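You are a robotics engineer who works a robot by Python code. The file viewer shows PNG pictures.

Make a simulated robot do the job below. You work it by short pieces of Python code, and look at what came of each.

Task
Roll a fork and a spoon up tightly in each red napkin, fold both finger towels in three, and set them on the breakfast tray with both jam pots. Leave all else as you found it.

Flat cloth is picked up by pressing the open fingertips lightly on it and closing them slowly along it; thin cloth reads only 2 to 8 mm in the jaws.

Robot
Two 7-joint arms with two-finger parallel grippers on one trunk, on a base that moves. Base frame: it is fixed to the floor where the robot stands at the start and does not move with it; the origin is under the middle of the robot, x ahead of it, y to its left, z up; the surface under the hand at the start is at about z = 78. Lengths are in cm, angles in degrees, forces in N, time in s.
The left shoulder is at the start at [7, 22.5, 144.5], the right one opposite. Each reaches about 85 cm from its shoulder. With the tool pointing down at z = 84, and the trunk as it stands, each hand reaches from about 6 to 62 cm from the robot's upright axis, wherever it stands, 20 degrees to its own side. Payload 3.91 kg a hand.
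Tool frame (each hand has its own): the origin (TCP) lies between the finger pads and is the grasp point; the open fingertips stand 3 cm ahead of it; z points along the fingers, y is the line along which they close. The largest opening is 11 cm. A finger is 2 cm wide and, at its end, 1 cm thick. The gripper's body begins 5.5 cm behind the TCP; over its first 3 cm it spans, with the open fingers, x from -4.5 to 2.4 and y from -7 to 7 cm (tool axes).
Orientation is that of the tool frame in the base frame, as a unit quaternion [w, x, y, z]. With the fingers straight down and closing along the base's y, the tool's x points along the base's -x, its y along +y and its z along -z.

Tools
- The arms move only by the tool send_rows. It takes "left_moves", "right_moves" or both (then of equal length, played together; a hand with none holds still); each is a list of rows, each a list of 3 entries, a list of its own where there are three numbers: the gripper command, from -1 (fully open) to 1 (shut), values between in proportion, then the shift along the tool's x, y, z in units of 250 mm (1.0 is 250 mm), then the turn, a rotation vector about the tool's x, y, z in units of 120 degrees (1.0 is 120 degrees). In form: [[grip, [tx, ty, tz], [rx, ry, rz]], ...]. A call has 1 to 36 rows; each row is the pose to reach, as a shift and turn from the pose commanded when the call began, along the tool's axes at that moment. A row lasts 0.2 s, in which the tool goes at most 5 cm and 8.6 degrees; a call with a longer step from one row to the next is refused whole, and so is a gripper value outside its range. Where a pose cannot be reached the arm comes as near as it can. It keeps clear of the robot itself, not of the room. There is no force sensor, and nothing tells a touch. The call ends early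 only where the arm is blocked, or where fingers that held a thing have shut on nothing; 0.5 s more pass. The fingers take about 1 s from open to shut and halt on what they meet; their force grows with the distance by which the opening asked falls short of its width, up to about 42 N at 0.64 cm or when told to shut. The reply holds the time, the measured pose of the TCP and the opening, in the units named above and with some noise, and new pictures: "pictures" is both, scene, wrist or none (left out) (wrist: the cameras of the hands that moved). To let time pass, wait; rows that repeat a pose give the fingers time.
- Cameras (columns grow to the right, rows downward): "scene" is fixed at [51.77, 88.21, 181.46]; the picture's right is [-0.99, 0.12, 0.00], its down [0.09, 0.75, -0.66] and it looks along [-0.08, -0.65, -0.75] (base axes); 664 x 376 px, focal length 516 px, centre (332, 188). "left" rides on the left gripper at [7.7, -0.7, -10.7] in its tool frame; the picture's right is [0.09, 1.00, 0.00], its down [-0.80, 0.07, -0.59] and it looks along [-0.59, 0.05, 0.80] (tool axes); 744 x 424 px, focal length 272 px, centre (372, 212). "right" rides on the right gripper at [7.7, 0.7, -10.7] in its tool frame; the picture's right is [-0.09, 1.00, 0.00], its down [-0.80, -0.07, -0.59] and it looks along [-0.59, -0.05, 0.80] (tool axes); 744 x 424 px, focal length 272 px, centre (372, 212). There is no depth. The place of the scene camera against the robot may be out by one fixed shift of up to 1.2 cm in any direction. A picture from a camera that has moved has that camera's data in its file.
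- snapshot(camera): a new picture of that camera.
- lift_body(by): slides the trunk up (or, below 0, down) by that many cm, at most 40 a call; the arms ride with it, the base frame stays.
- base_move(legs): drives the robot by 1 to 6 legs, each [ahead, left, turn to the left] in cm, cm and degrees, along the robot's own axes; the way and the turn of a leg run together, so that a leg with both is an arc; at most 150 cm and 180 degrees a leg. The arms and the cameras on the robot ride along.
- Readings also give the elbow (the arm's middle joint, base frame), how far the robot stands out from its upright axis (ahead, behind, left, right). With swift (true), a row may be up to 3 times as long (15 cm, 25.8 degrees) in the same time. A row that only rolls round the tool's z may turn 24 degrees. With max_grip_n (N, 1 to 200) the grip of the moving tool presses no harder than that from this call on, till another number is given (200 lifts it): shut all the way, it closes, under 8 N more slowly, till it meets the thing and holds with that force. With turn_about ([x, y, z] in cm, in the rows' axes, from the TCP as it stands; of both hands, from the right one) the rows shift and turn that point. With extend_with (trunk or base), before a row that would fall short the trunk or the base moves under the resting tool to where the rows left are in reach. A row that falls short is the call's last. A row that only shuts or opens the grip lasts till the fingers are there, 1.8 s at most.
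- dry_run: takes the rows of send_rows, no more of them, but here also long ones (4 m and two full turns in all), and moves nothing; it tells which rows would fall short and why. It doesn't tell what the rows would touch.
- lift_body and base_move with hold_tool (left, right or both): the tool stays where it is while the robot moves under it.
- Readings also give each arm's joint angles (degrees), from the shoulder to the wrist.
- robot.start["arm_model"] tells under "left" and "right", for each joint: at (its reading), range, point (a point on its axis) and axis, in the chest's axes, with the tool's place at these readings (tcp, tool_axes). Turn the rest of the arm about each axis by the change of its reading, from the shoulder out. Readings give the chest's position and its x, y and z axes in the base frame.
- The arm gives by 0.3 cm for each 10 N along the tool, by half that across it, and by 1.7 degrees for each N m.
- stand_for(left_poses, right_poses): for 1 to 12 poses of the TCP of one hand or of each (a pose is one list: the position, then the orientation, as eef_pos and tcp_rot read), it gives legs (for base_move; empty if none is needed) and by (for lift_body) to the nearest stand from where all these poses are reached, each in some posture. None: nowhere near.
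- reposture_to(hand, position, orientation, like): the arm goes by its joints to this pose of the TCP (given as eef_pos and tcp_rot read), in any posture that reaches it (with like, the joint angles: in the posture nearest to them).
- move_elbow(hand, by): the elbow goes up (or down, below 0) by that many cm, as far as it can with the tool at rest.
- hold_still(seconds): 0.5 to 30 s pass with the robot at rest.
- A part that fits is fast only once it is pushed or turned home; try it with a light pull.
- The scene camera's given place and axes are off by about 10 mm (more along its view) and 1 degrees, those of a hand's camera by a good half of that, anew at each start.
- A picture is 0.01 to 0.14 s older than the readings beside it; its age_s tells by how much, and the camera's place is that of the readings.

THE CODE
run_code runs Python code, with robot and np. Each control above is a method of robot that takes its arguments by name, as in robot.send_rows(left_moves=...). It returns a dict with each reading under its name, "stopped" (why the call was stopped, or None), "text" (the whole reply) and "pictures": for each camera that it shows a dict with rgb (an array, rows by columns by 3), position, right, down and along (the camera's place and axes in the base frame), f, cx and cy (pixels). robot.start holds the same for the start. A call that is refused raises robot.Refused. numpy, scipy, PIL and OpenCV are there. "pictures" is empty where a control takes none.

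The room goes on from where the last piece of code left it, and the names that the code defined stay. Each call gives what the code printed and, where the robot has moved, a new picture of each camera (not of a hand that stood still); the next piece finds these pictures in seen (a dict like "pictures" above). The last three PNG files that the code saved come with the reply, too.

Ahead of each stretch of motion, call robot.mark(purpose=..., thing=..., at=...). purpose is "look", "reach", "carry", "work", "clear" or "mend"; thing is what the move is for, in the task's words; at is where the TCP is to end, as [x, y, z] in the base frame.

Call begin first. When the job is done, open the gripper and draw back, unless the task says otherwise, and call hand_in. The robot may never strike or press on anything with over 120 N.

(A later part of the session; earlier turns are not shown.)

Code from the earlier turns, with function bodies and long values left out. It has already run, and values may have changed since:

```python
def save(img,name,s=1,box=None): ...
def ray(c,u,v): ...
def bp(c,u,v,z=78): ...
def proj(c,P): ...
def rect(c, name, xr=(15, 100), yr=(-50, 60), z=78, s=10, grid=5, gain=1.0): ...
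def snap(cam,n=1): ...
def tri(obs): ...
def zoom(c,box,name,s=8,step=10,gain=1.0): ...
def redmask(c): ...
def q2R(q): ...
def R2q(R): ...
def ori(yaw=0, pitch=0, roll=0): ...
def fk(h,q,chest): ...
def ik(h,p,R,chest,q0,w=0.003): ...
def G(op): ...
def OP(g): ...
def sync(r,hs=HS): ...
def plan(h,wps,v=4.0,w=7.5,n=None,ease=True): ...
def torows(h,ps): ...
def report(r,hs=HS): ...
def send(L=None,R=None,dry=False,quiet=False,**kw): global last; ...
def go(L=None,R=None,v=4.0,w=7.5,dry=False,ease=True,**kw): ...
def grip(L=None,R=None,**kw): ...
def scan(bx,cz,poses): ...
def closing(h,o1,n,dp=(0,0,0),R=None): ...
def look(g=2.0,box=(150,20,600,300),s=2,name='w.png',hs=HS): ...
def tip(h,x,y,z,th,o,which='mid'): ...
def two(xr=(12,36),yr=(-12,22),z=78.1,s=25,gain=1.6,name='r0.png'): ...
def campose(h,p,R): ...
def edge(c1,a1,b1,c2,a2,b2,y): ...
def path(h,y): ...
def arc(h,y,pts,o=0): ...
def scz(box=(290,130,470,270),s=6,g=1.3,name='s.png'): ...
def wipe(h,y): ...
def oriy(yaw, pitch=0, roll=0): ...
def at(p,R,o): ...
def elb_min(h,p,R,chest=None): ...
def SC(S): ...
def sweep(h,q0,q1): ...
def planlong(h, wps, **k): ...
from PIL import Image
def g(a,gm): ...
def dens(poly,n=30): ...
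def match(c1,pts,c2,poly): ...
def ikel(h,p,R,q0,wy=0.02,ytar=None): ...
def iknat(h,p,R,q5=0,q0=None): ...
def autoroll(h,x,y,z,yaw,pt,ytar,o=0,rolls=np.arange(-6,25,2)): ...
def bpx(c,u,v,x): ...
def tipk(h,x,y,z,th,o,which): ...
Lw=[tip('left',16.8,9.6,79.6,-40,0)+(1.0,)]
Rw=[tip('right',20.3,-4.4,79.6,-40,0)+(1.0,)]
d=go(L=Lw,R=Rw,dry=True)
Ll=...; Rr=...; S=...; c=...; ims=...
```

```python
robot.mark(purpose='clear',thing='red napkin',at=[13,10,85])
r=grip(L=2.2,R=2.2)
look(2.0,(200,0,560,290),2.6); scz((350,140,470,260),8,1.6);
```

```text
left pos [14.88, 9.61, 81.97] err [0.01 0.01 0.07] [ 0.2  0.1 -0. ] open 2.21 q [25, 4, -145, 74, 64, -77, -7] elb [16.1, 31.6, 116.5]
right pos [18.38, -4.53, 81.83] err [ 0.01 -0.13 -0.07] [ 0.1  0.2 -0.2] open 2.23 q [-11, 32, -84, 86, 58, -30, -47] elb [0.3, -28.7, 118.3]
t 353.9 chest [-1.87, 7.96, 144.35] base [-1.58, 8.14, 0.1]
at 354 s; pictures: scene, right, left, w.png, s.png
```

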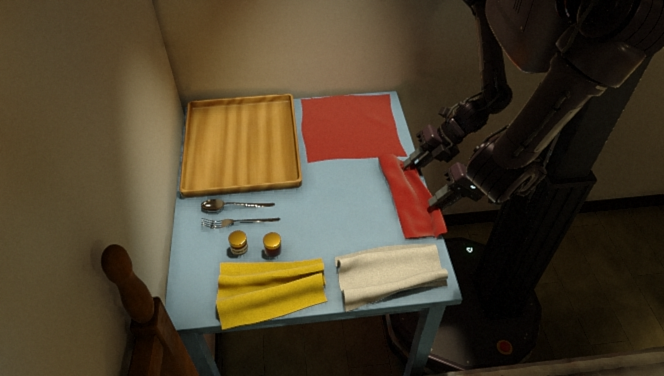

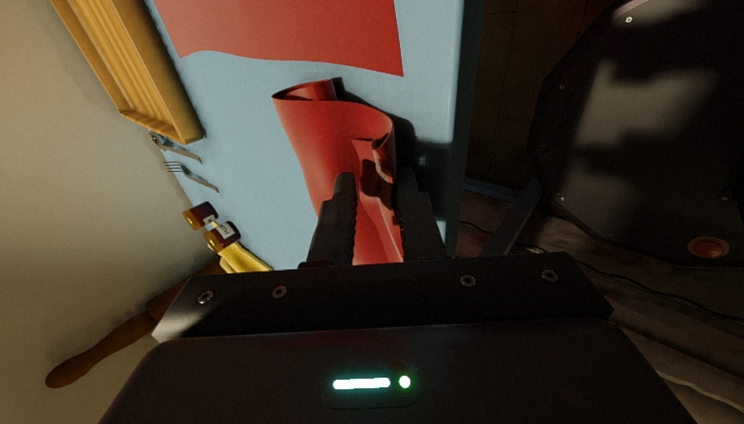

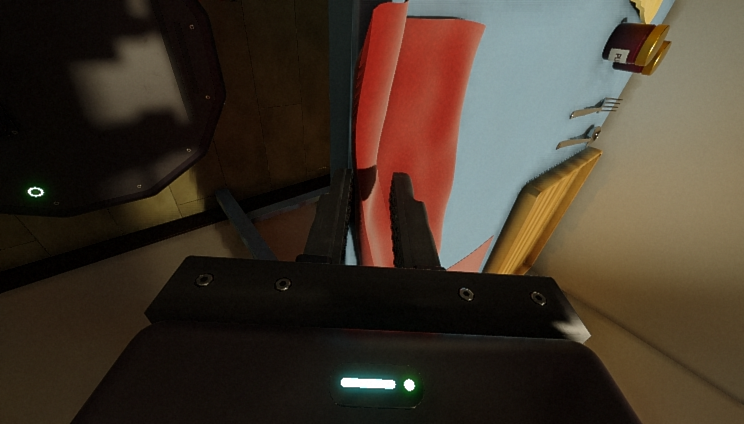

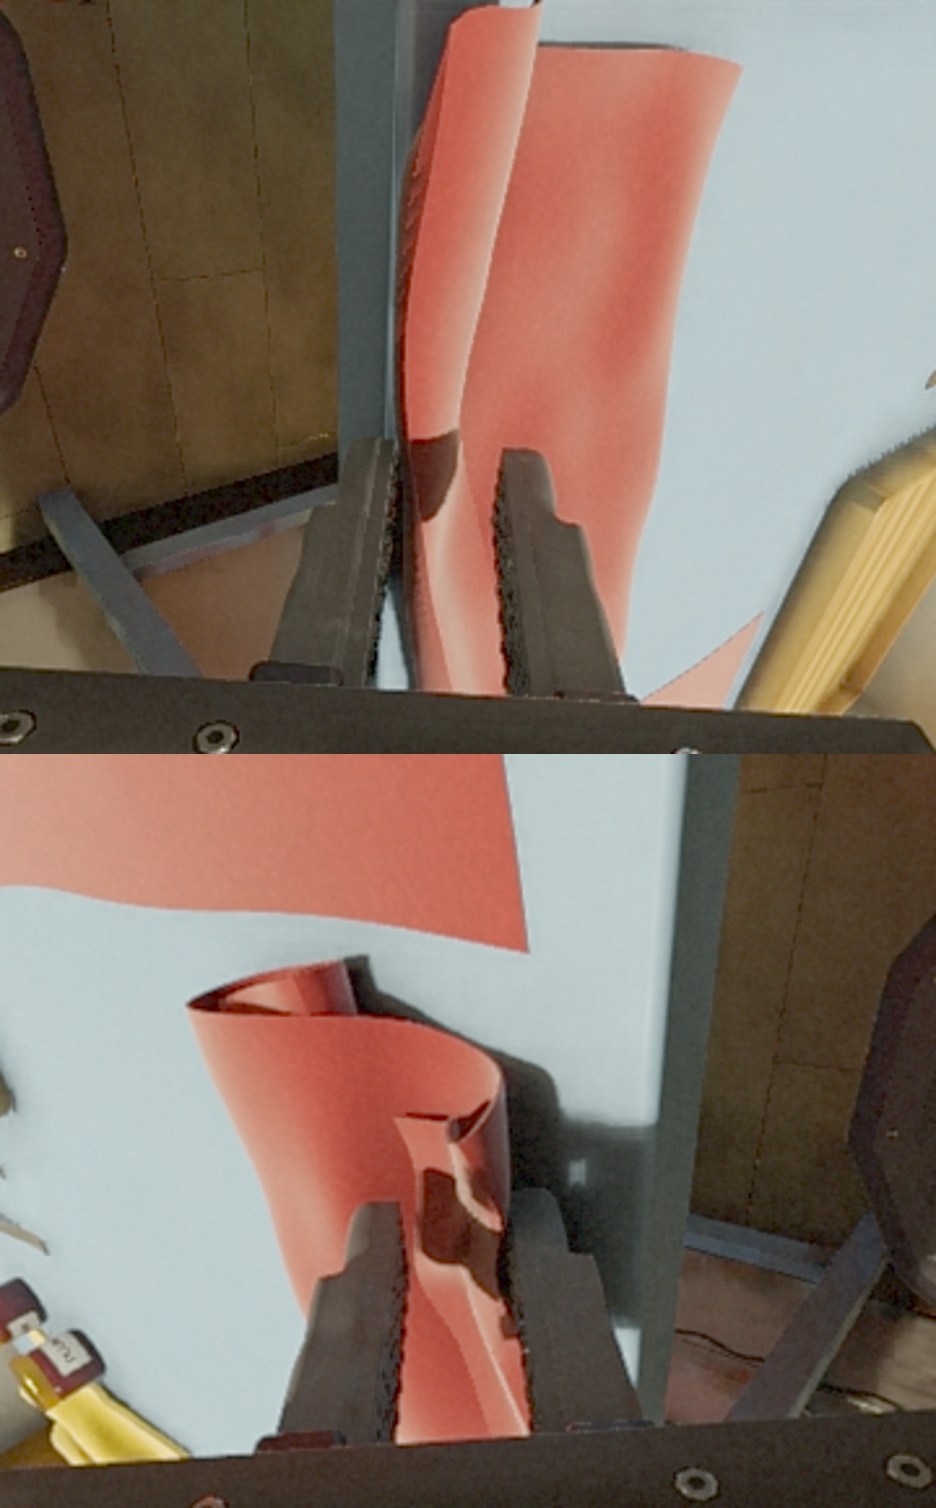

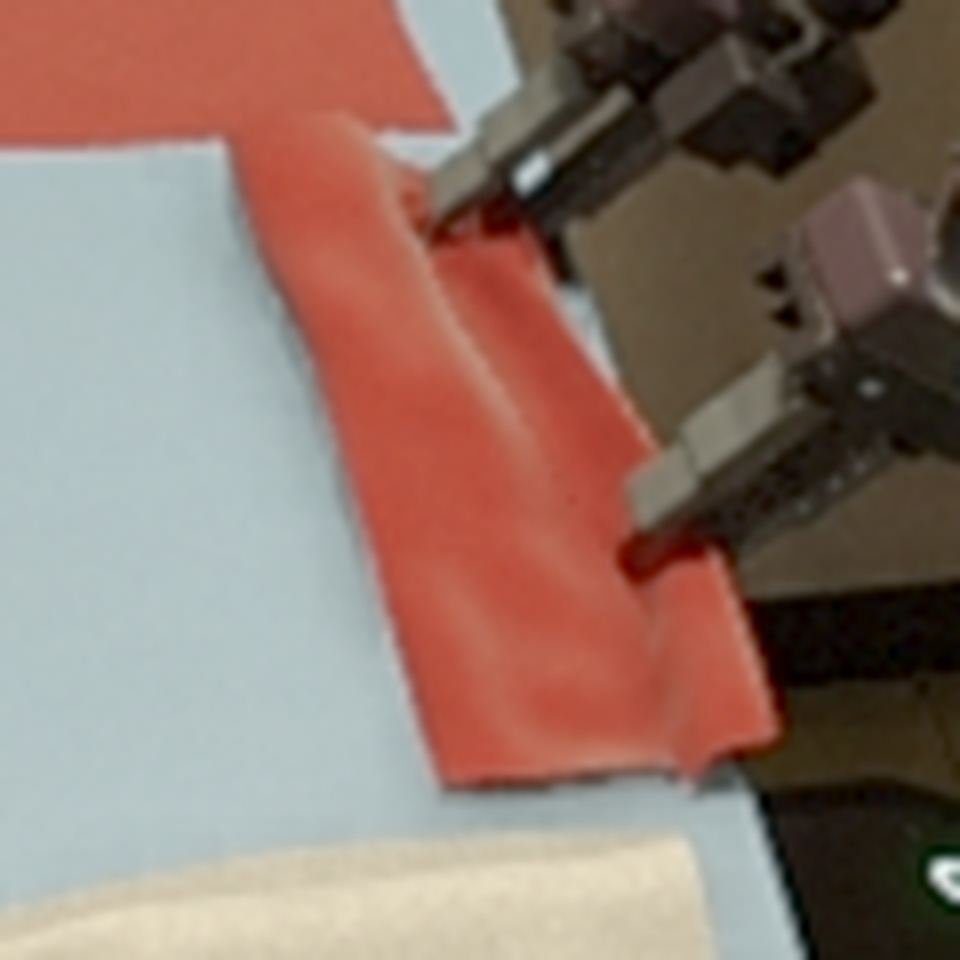

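```python
Lw=[tip('left',14.8,10.5,79.2,-40,2.2)+(1.3,),tip('left',12.8,11.5,79.6,-38,2.2)+(1.5,),tip('left',14,15,84,-25,3.5),tip('left',20.5,17.3,84,0,4.6)]
Rw=[tip('right',17.5,-4.4,79.7,-40,2.2)+(1.3,),tip('right',14.8,-4.4,79.6,-38,2.2)+(1.5,),tip('right',15.5,-6,84,-25,3.5),tip('right',22.8,-8,84,0,4.6)]
print([round(elb_min('right',w[0],w[1]),1) for w in Rw])
d=go(L=Lw[:3],R=Rw[:3],dry=True,v=3)
if 'every' in d['text']:
    r=go(L=Lw[:3],R=Rw[:3],v=3)
    Ll=snap('left',2); Rr=snap('right',2); S=snap('scene',3)
    ims=[]
    for c0 in (Ll,Rr,SC(S)):
        c=dict(c0); c['rgb']=g(c0['rgb'],1.7); ims.append(rect(c,None,(12,36),(-12,22),78.7,15,5))
    Image.fromarray(np.hstack(ims)).save('w.png'); scz((350,140,470,260),8,1.6); look(2.0,(200,0,560,290),2.6,'l.png')
```

```text
[np.float64(-30.7), np.float64(-30.9), np.float64(-35.2), np.float64(-35.6)]
dry 7 every row is in reach
left pos [12.76, 15.05, 86.68] err [ 0.03  0.05 -0.04] [ 0.2 -0.2 -0.1] open 3.47 q [26, 26, -132, 100, 61, -71, -21] elb [15.7, 42.1, 118.8]
right pos [14.3, -6.09, 86.65] err [ 0.07 -0.09 -0.07] [ 0.   0.  -0.1] open 3.55 q [-14, 44, -81, 107, 51, -46, -49] elb [-0.2, -33.8, 122.0]
t 356.4 chest [-1.89, 8.0, 144.36] base [-1.58, 8.14, 0.1]
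at 356 s; pictures: scene, right, left, w.png, s.png, l.png
```

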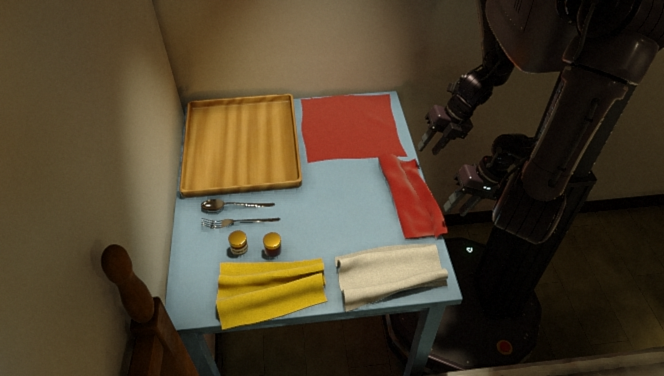

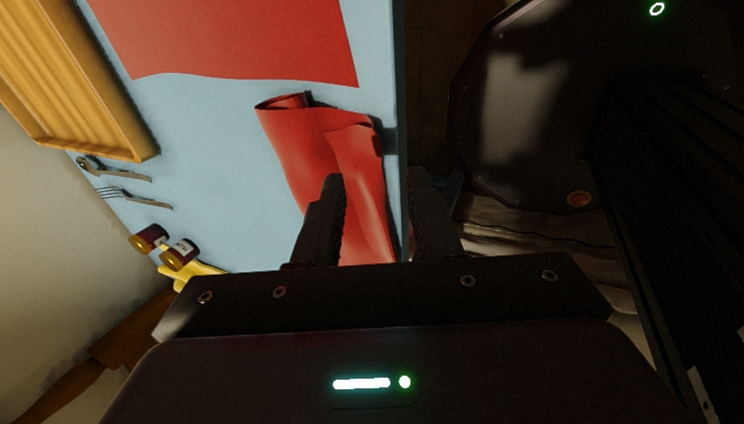

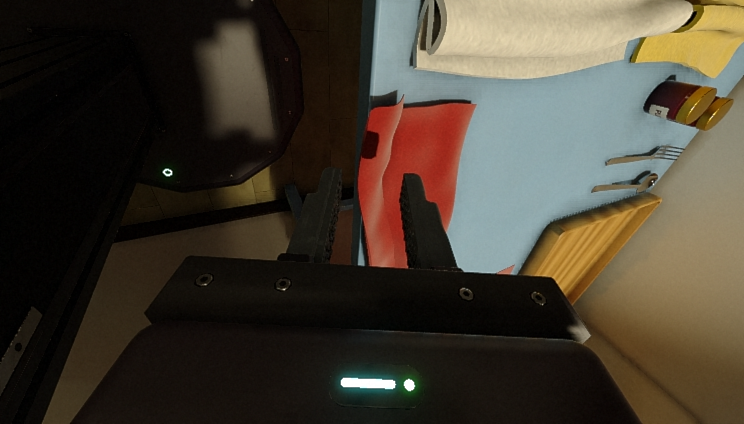

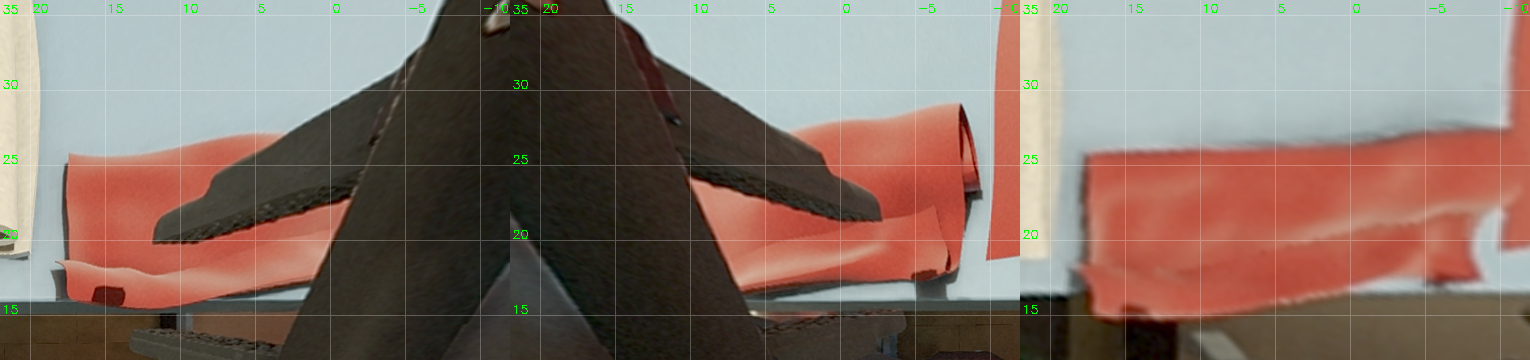

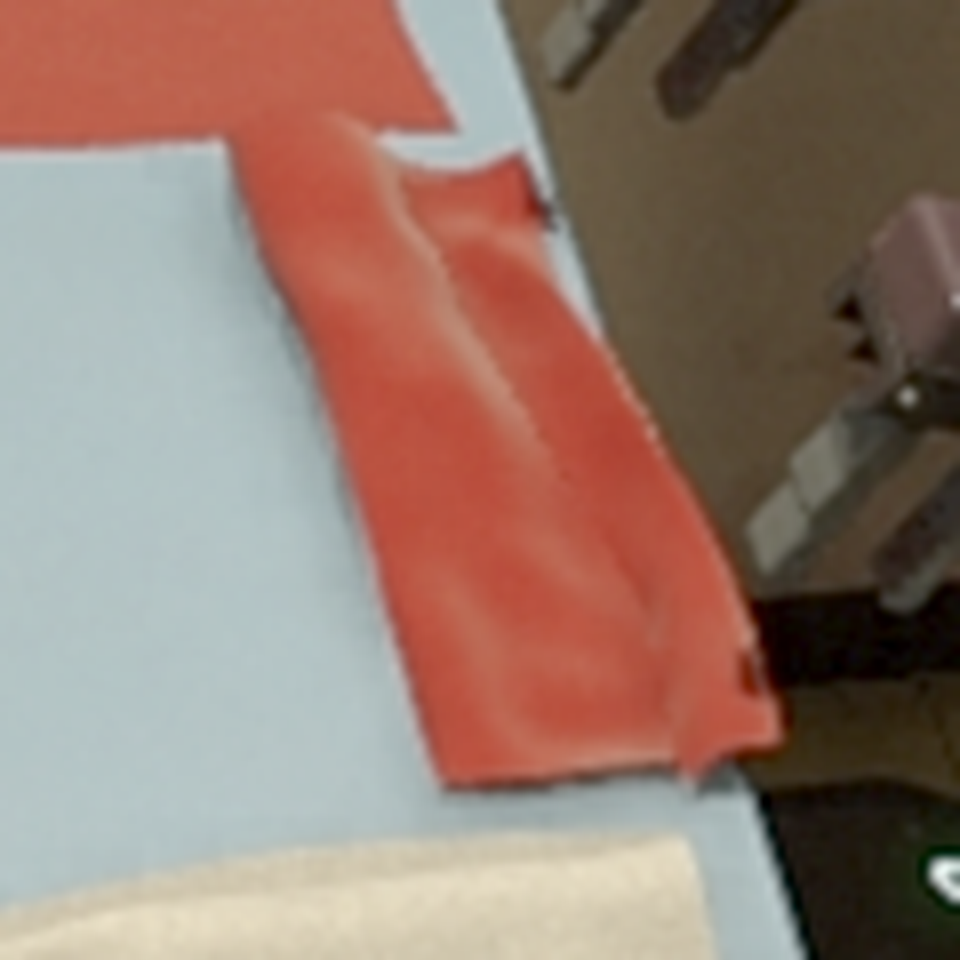

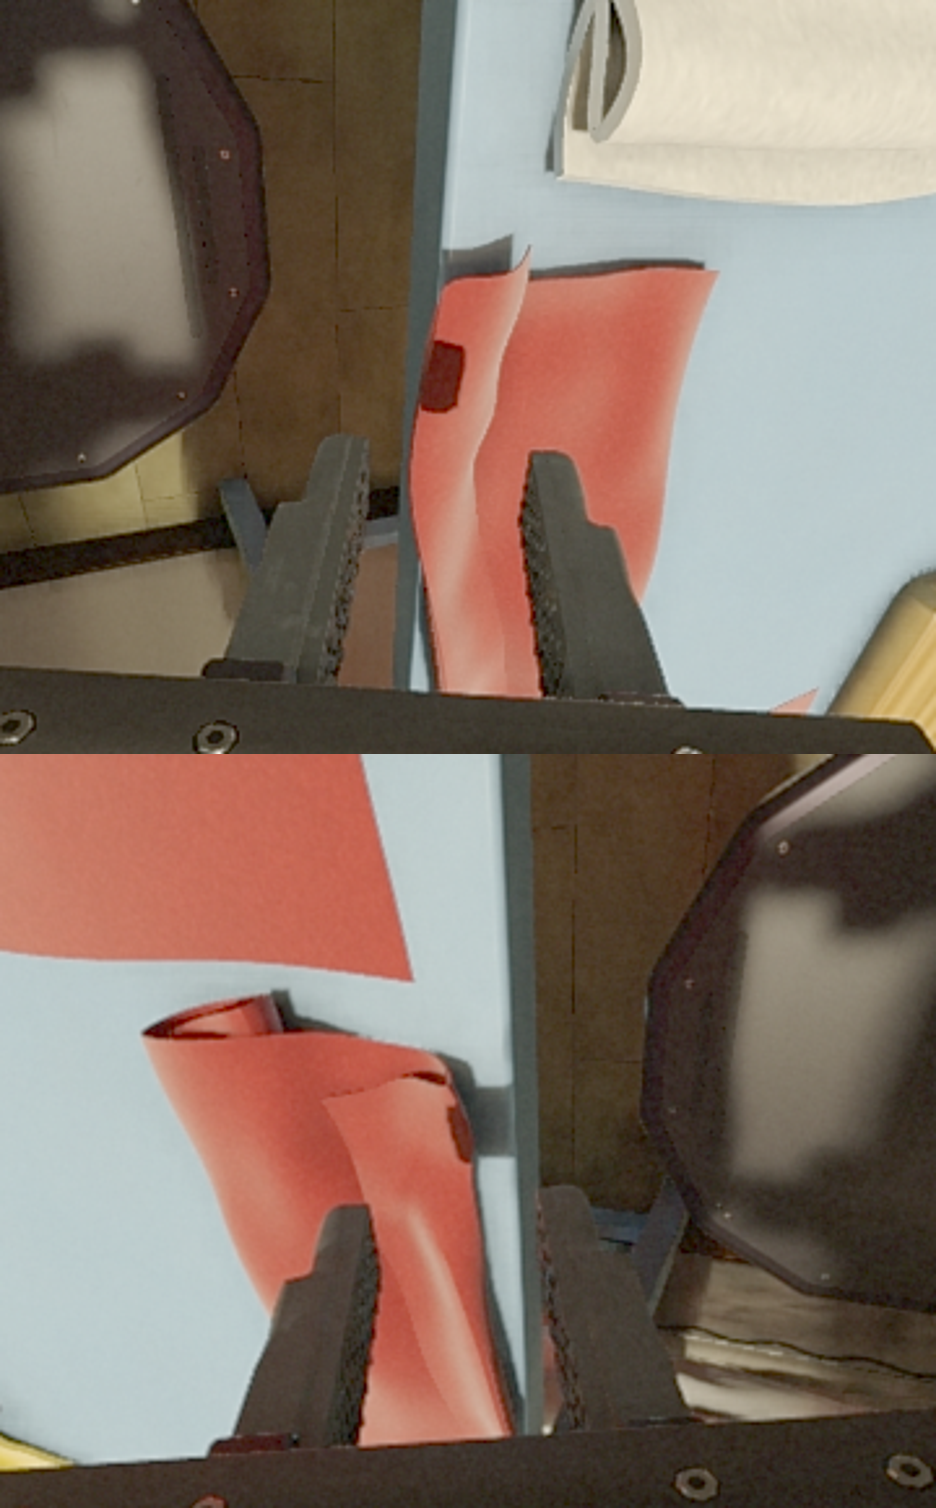

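```python
Lw=[tip('left',18,16,83.5,-14,4.2),tip('left',22,16.8,82,-3,4.6)]
Rw=[tip('right',19.5,-4.5,83.3,-14,4.2),tip('right',24,-5.5,83,-4,4.6),tip('right',24.3,-7.5,82.3,-3,4.6)]
print([round(elb_min('right',w[0],w[1]),1) for w in Rw])
d=go(L=Lw,R=Rw,dry=True,v=3)
if 'every' in d['text']:
    robot.mark(purpose='reach',thing='ends of the wrapped napkin',at=Lw[-1][0].tolist())
    r=go(L=Lw,R=Rw,v=3)
    Ll=snap('left',3); Rr=snap('right',3); S=snap('scene',3)
    c=dict(Ll); c['rgb']=g(Ll['rgb'],2.0); zoom(c,(240,60,500,280),'l.png',s=4)
    c=dict(Rr); c['rgb']=g(Rr['rgb'],2.0); zoom(c,(260,60,540,280),'r.png',s=4)
    c=SC(S); c['rgb']=g(S['rgb'],1.3); rect(c,'s.png',(44,88),(-44,4),80.3,20,5)
```

```text
[np.float64(-34.1), np.float64(-33.7), np.float64(-34.5)]
dry 6 every row is in reach
left pos [21.86, 16.89, 84.99] err [ 0.02  0.09 -0.01] [ 0.   0.1 -0.2] open 4.57 q [-7, 30, -51, 100, -27, -67, -9] elb [2.9, 44.3, 117.7]
right pos [24.18, -7.57, 85.18] err [ 0.04 -0.07 -0.12] [-0.2 -0.1 -0.1] open 4.64 q [-20, 28, -30, 102, -26, -65, -27] elb [-2.4, -27.7, 118.5]
t 358.4 chest [-1.81, 8.05, 144.36] base [-1.59, 8.14, 0.1]
at 358 s; pictures: scene, right, left, l.png, r.png, s.png
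```

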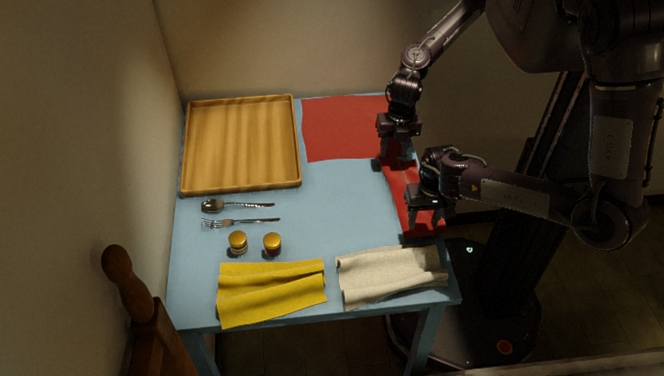

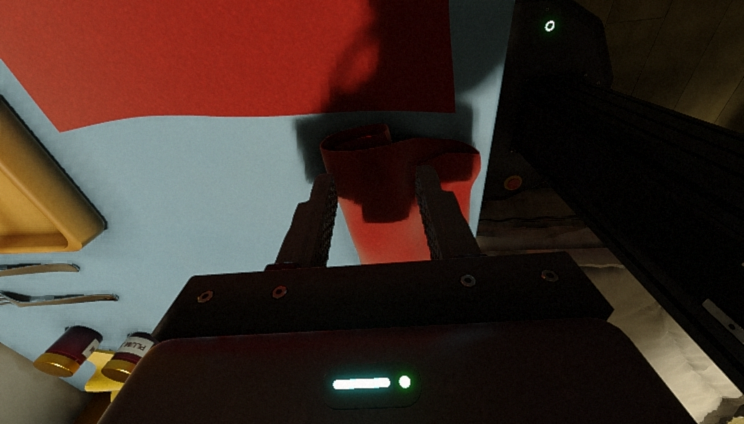

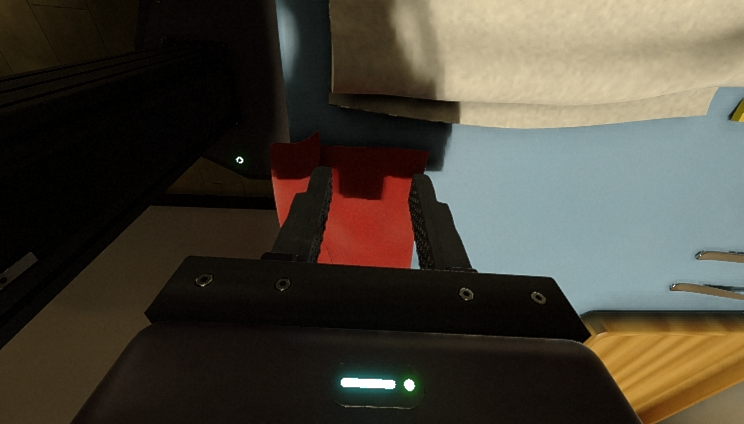

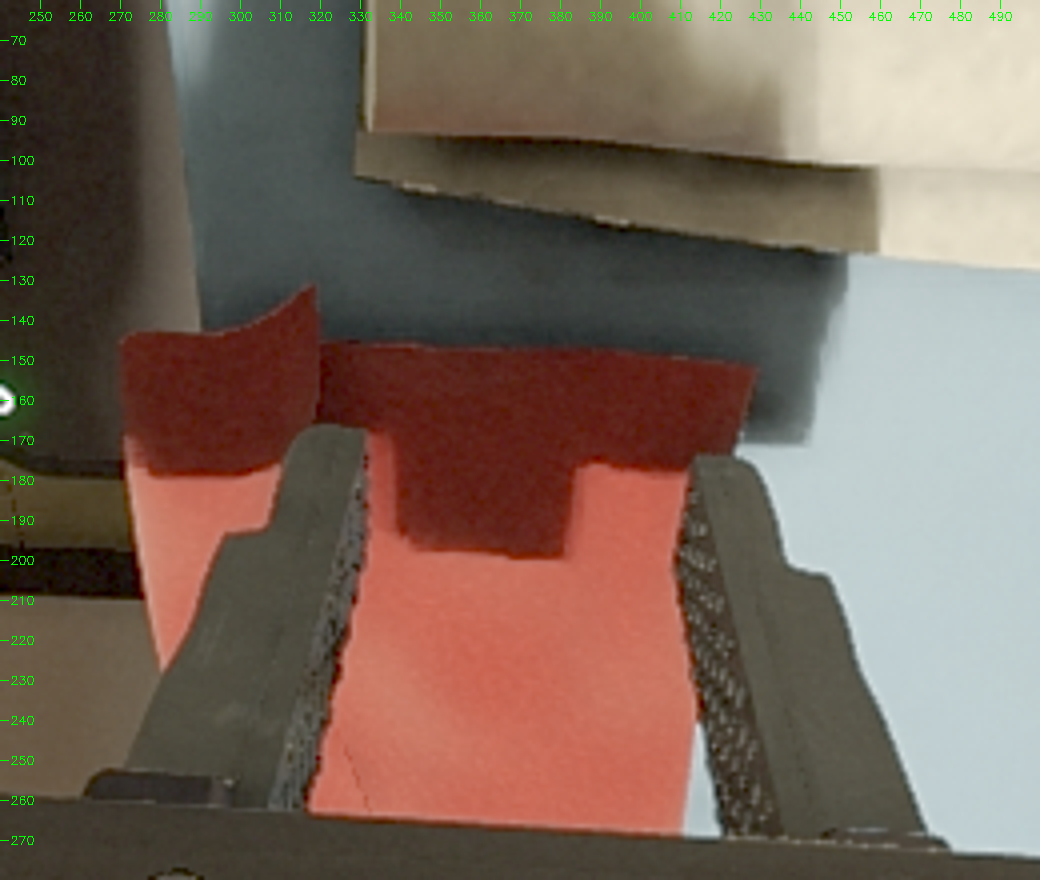

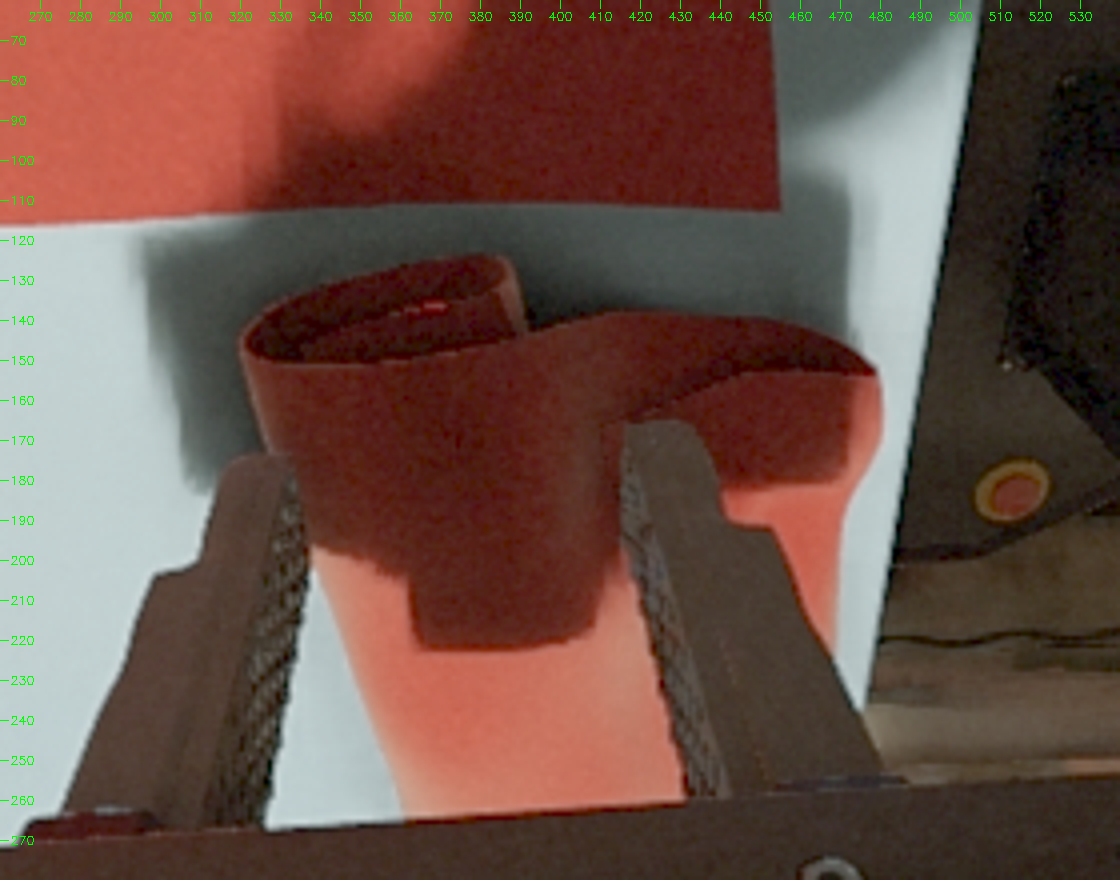

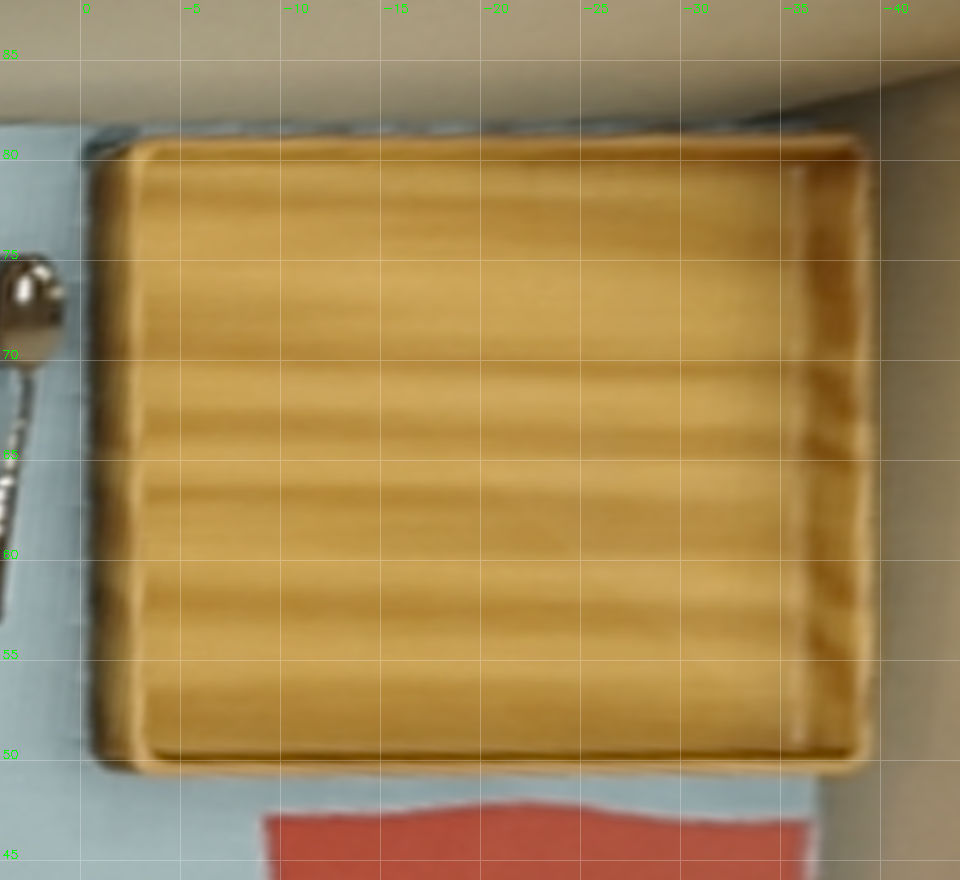

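```python
for nm,u,v,z in (('L front fold',428,153,79),('L edge mid',375,147,79.2),('L edge rear',325,145,78.6),('L hem corner',319,132,79.6),('L hem edge',319,160,79.2),('L hem fold',271,145,78.8)): print(nm,np.round(bp(Ll,u,v,z),1))
for nm,u,v,z in (('R rear fold',388,128,78.8),('R bottom edge',360,127,78.2),('R front',321,147,79.8),('R B edge top',360,151,80.6),('R B edge rear',392,143,79.6),('R B edge low',420,138,78.5),('R hem corner',411,166,79.5),('R hem fold',479,153,78.8)): print(nm,np.round(bp(Rr,u,v,z),1))
print(Ll['position'],Rr['position'])
def q4(R): return [float(x) for x in R2q(R)]
def pose(w): return [float(x) for x in w[0]]+q4(w[1])
Lp=[pose(tip('left',x,-5.8,z,th,0)) for x,z,th in ((56,92,0),(52,82,0),(61.5,80,0))]
Rp=[pose(tip('right',x,-30,z,th,0)) for x,z,th in ((56,92,0),(52,82,0),(61.5,80,0))]
print(robot.stand_for(left_poses=Lp,right_poses=Rp)['text'])
```

```text
L front fold [25.8 17.5 79. ]
L edge mid [22.2 17.8 79.2]
L edge rear [19.  17.4 78.6]
L hem corner [18.7 18.7 79.6]
L hem edge [18.6 16.6 79.2]
L hem fold [15.6 17.3 78.8]
R rear fold [23.4 -9.2 78.8]
R bottom edge [25.2 -9.2 78.2]
R front [27.6 -8.6 79.8]
R B edge top [25.1 -8.6 80.6]
R B edge rear [23.1 -8.5 79.6]
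R B edge low [21.3 -8.3 78.5]
R hem corner [22.  -6.8 79.5]
R hem fold [17.5 -7.1 78.8]
[20.58 24.72 95.58] [ 22.91 -15.25  95.96]
legs: [[15.0, -7.5, 0.0]]
by: -30.0
at 358 s; pictures: scene
```

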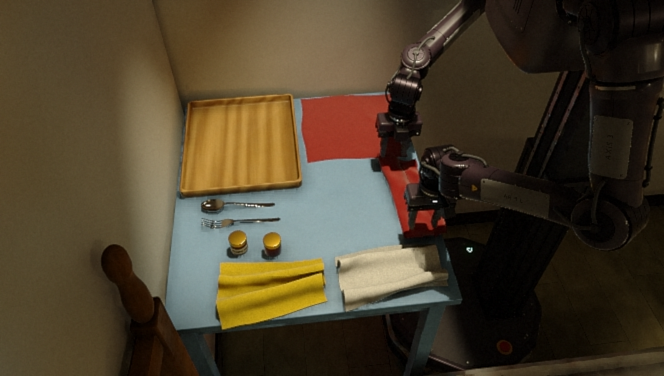

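```python
Lw=[tip('left',22.15,16.9,80.5,-4,4.4),tip('left',22.15,16.9,78.1,-4,4.4)+(0.8,)]
Rw=[tip('right',24.5,-7.85,81.3,-4,4.3),tip('right',24.5,-7.85,78.1,-4,4.3)+(0.8,)]
robot.mark(purpose='reach',thing='ends of the wrapped napkin',at=Lw[-1][0].tolist())
r=go(L=Lw,R=Rw,v=2)
look(2.2,(240,60,540,280),3)
```

```text
left pos [21.94, 16.93, 81.36] err [-0.    0.03  0.27] [-0.1  0.2 -0.1] open 4.28 q [-3, 30, -58, 92, -20, -61, -11] elb [4.6, 43.9, 117.4]
right pos [24.4, -7.94, 81.35] err [ 0.11 -0.09  0.26] [0.1 0.4 0. ] open 4.34 q [-16, 28, -35, 93, -21, -59, -29] elb [-0.6, -27.8, 118.1]
t 359.9 chest [-1.96, 8.05, 144.39] base [-1.59, 8.14, 0.1]
at 360 s; pictures: scene, right, left, w.png
```

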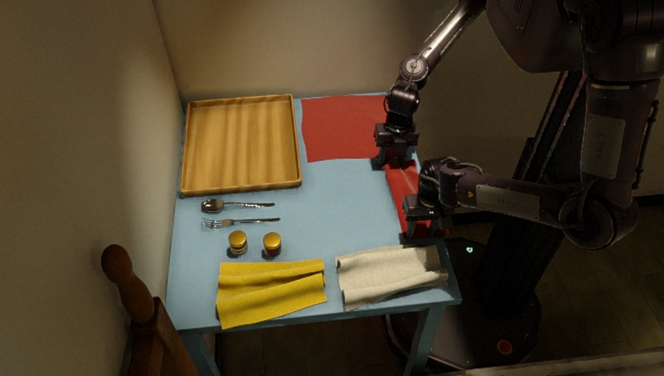

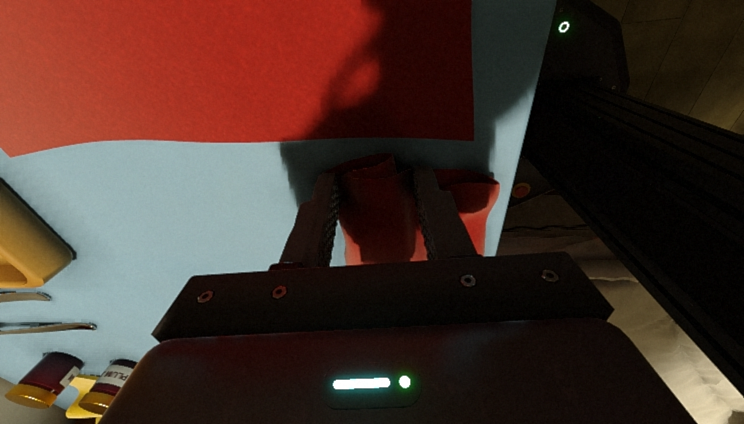

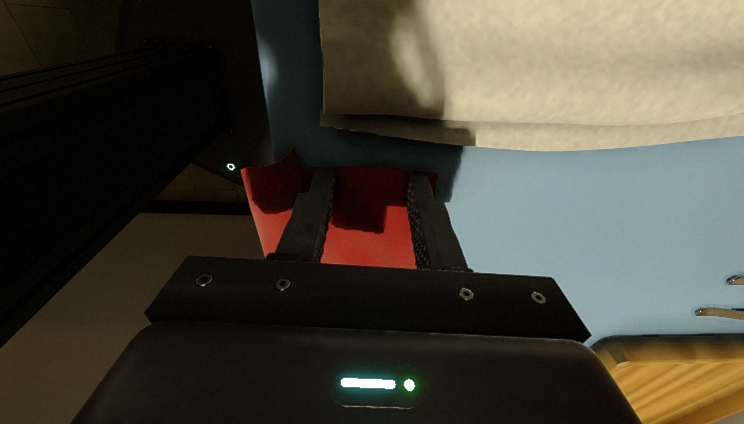

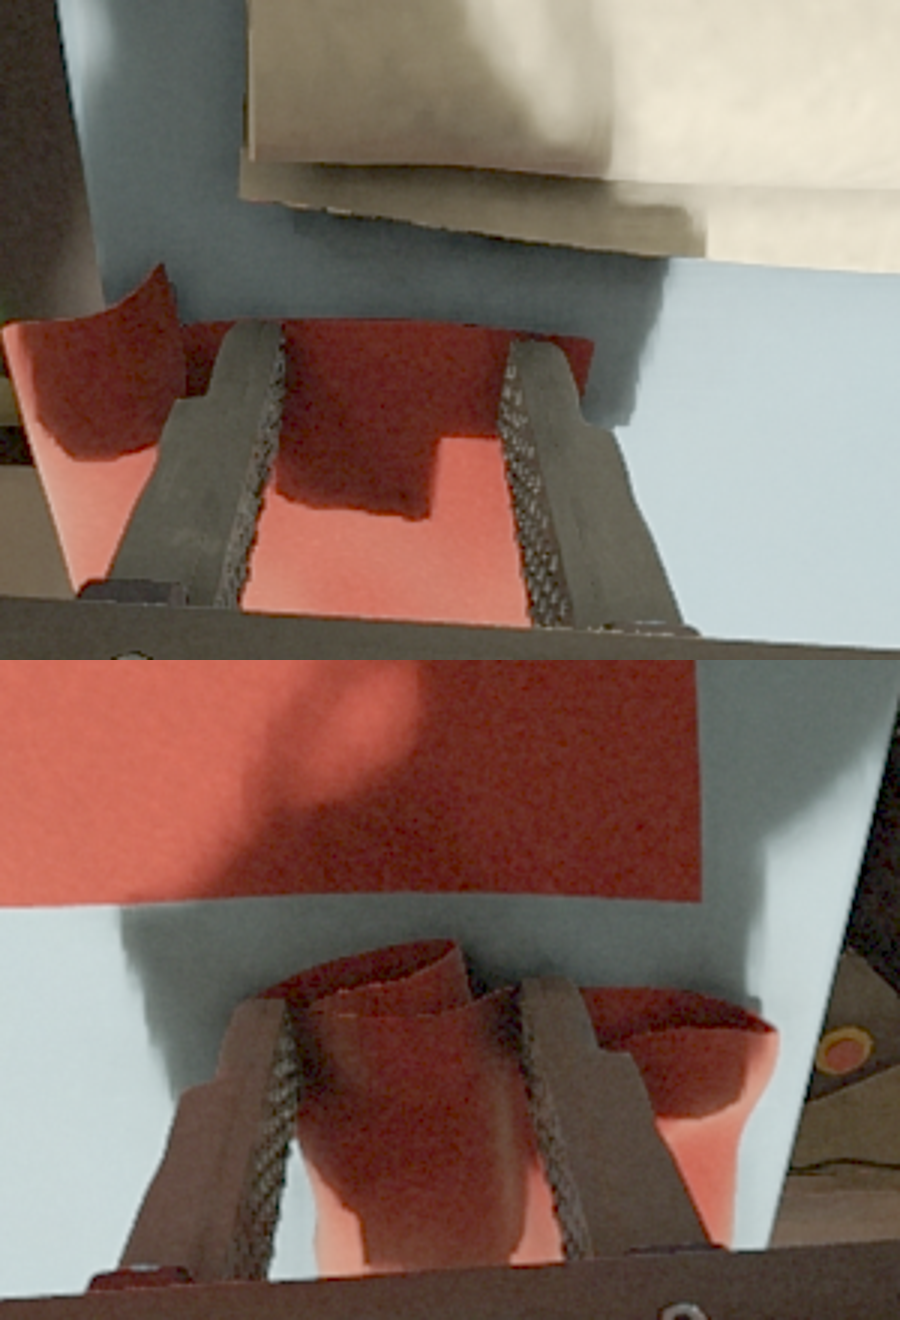

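```python
r=grip(L=0,R=0,max_grip_n=20)
look(2.2,(240,60,540,280),3); scz((350,140,470,260),8,1.6);
```

```text
left pos [21.94, 16.93, 81.24] err [-0.    0.03  0.15] [-0.3 -0.1 -0.3] open 0.04 q [-3, 30, -58, 92, -19, -61, -11] elb [4.7, 44.0, 117.5]
right pos [24.34, -7.85, 81.26] err [0.05 0.   0.17] [-0.   0.3  0.2] open 1.28 q [-16, 29, -35, 93, -20, -59, -29] elb [-0.6, -27.8, 118.1]
t 365.2 chest [-1.91, 8.06, 144.36] base [-1.58, 8.14, 0.1]
at 365 s; pictures: scene, right, left, w.png, s.png
```

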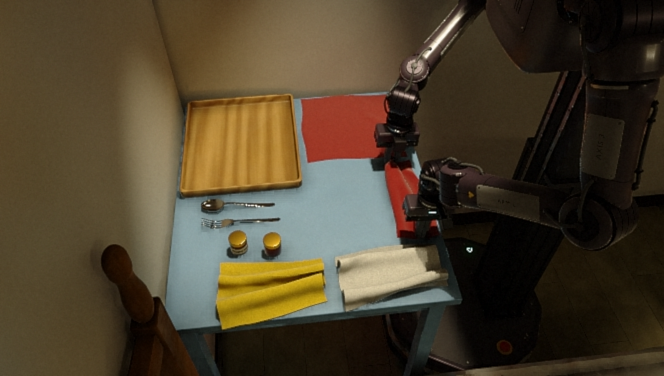

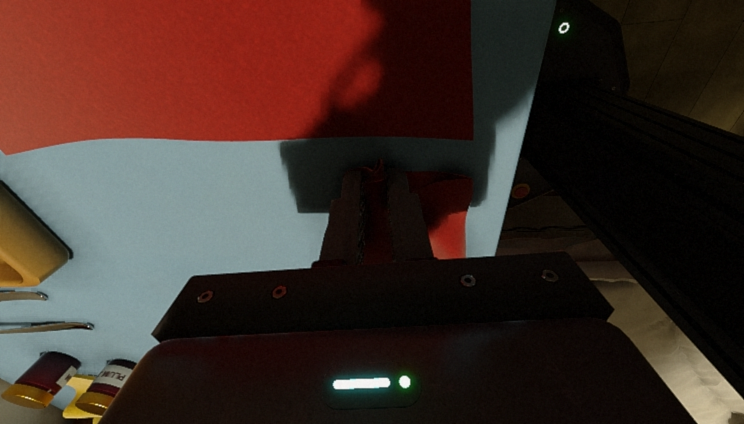

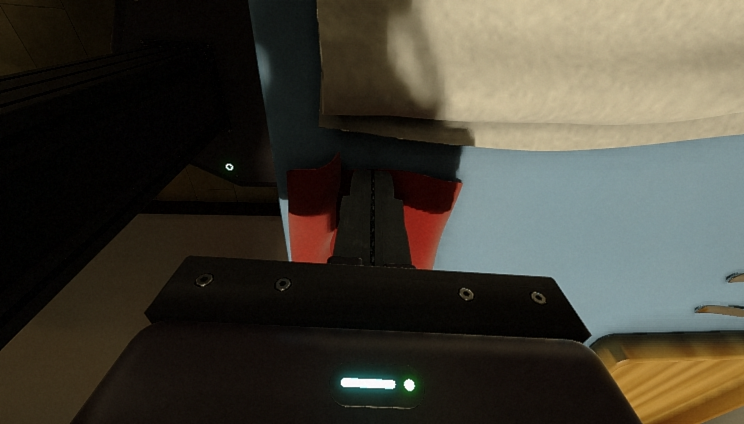

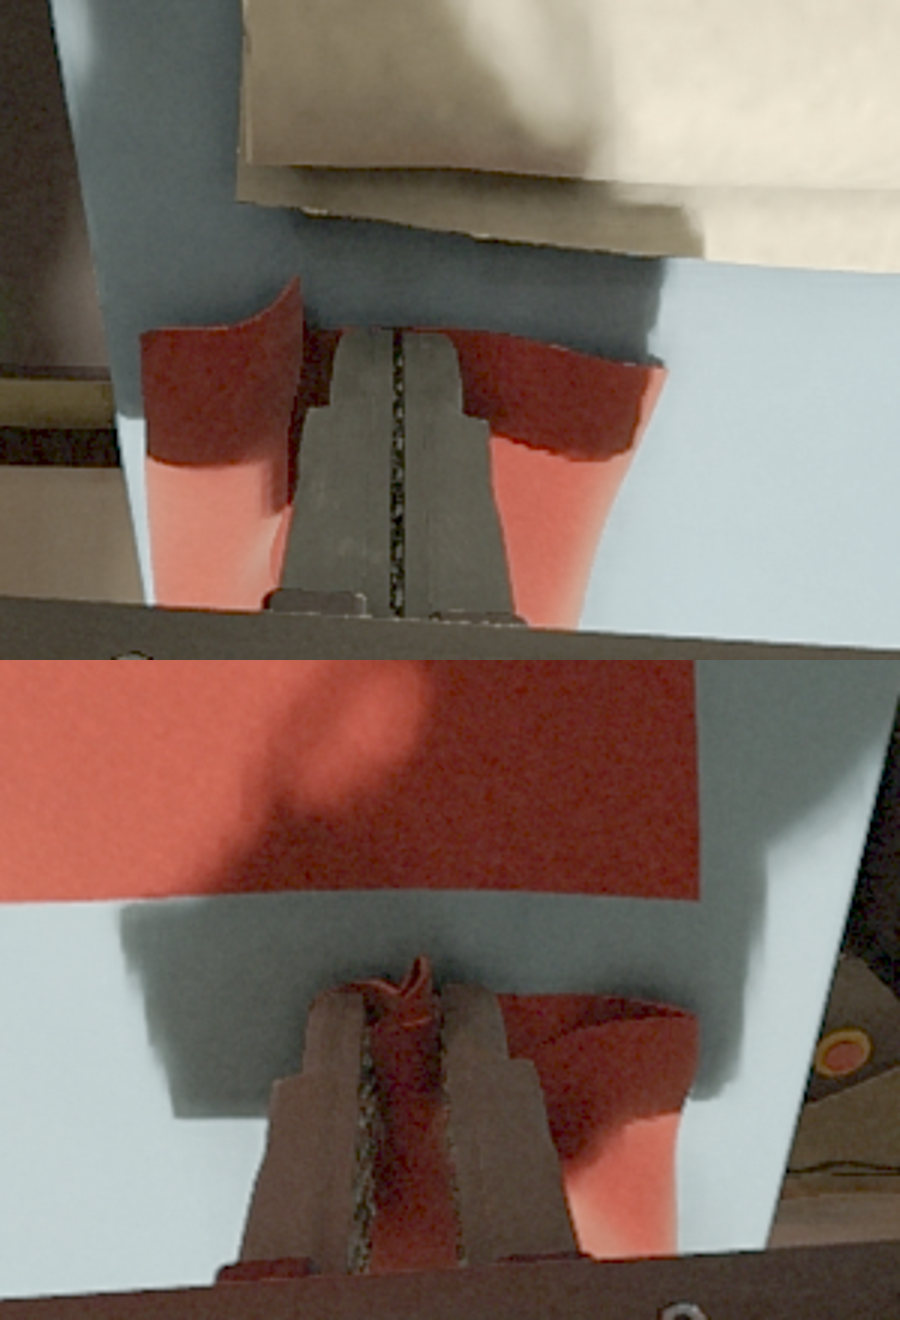

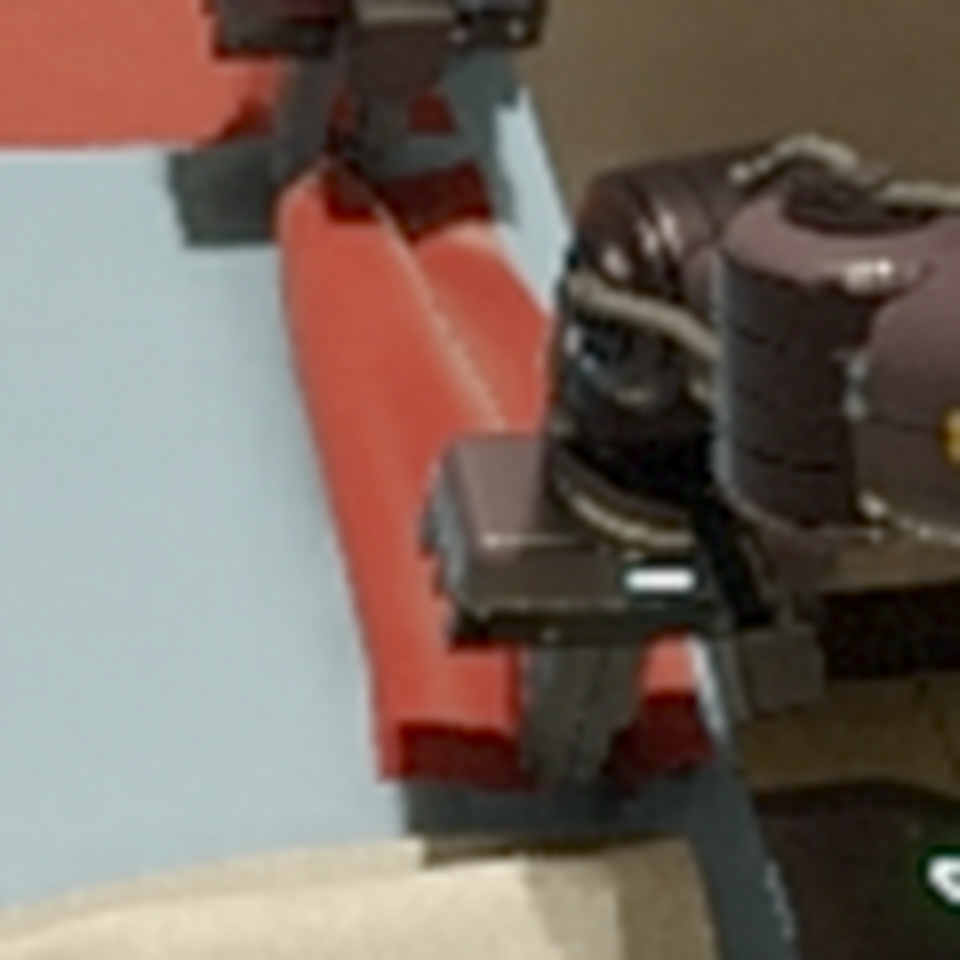

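```python
robot.mark(purpose='mend',thing='left end of the wrapped napkin',at=[23.2,16.9,81.2])
r=go(L=[tip('left',22.2,16.9,79.6,-4,0)+(1.5,),tip('left',23.2,17.6,81.3,-1,4.6)],v=2)
Ll=snap('left',3); S=snap('scene',6)
c=dict(Ll); c['rgb']=g(Ll['rgb'],2.4); zoom(c,(270,110,490,250),'l.png',s=5)
c=dict(S); c['rgb']=g(S['rgb'],2.2); zoom(c,(390,215,455,250),'s.png',s=16,step=5);
```

```text
left pos [23.18, 17.67, 84.34] err [0.03 0.07 0.04] [-0.1  0.1 -0.2] open 4.64 q [-7, 27, -45, 96, -34, -67, -9] elb [2.8, 43.0, 117.1]
t 366.5 chest [-1.86, 8.05, 144.36] base [-1.58, 8.14, 0.1]
at 367 s; pictures: scene, left, l.png, s.png
```

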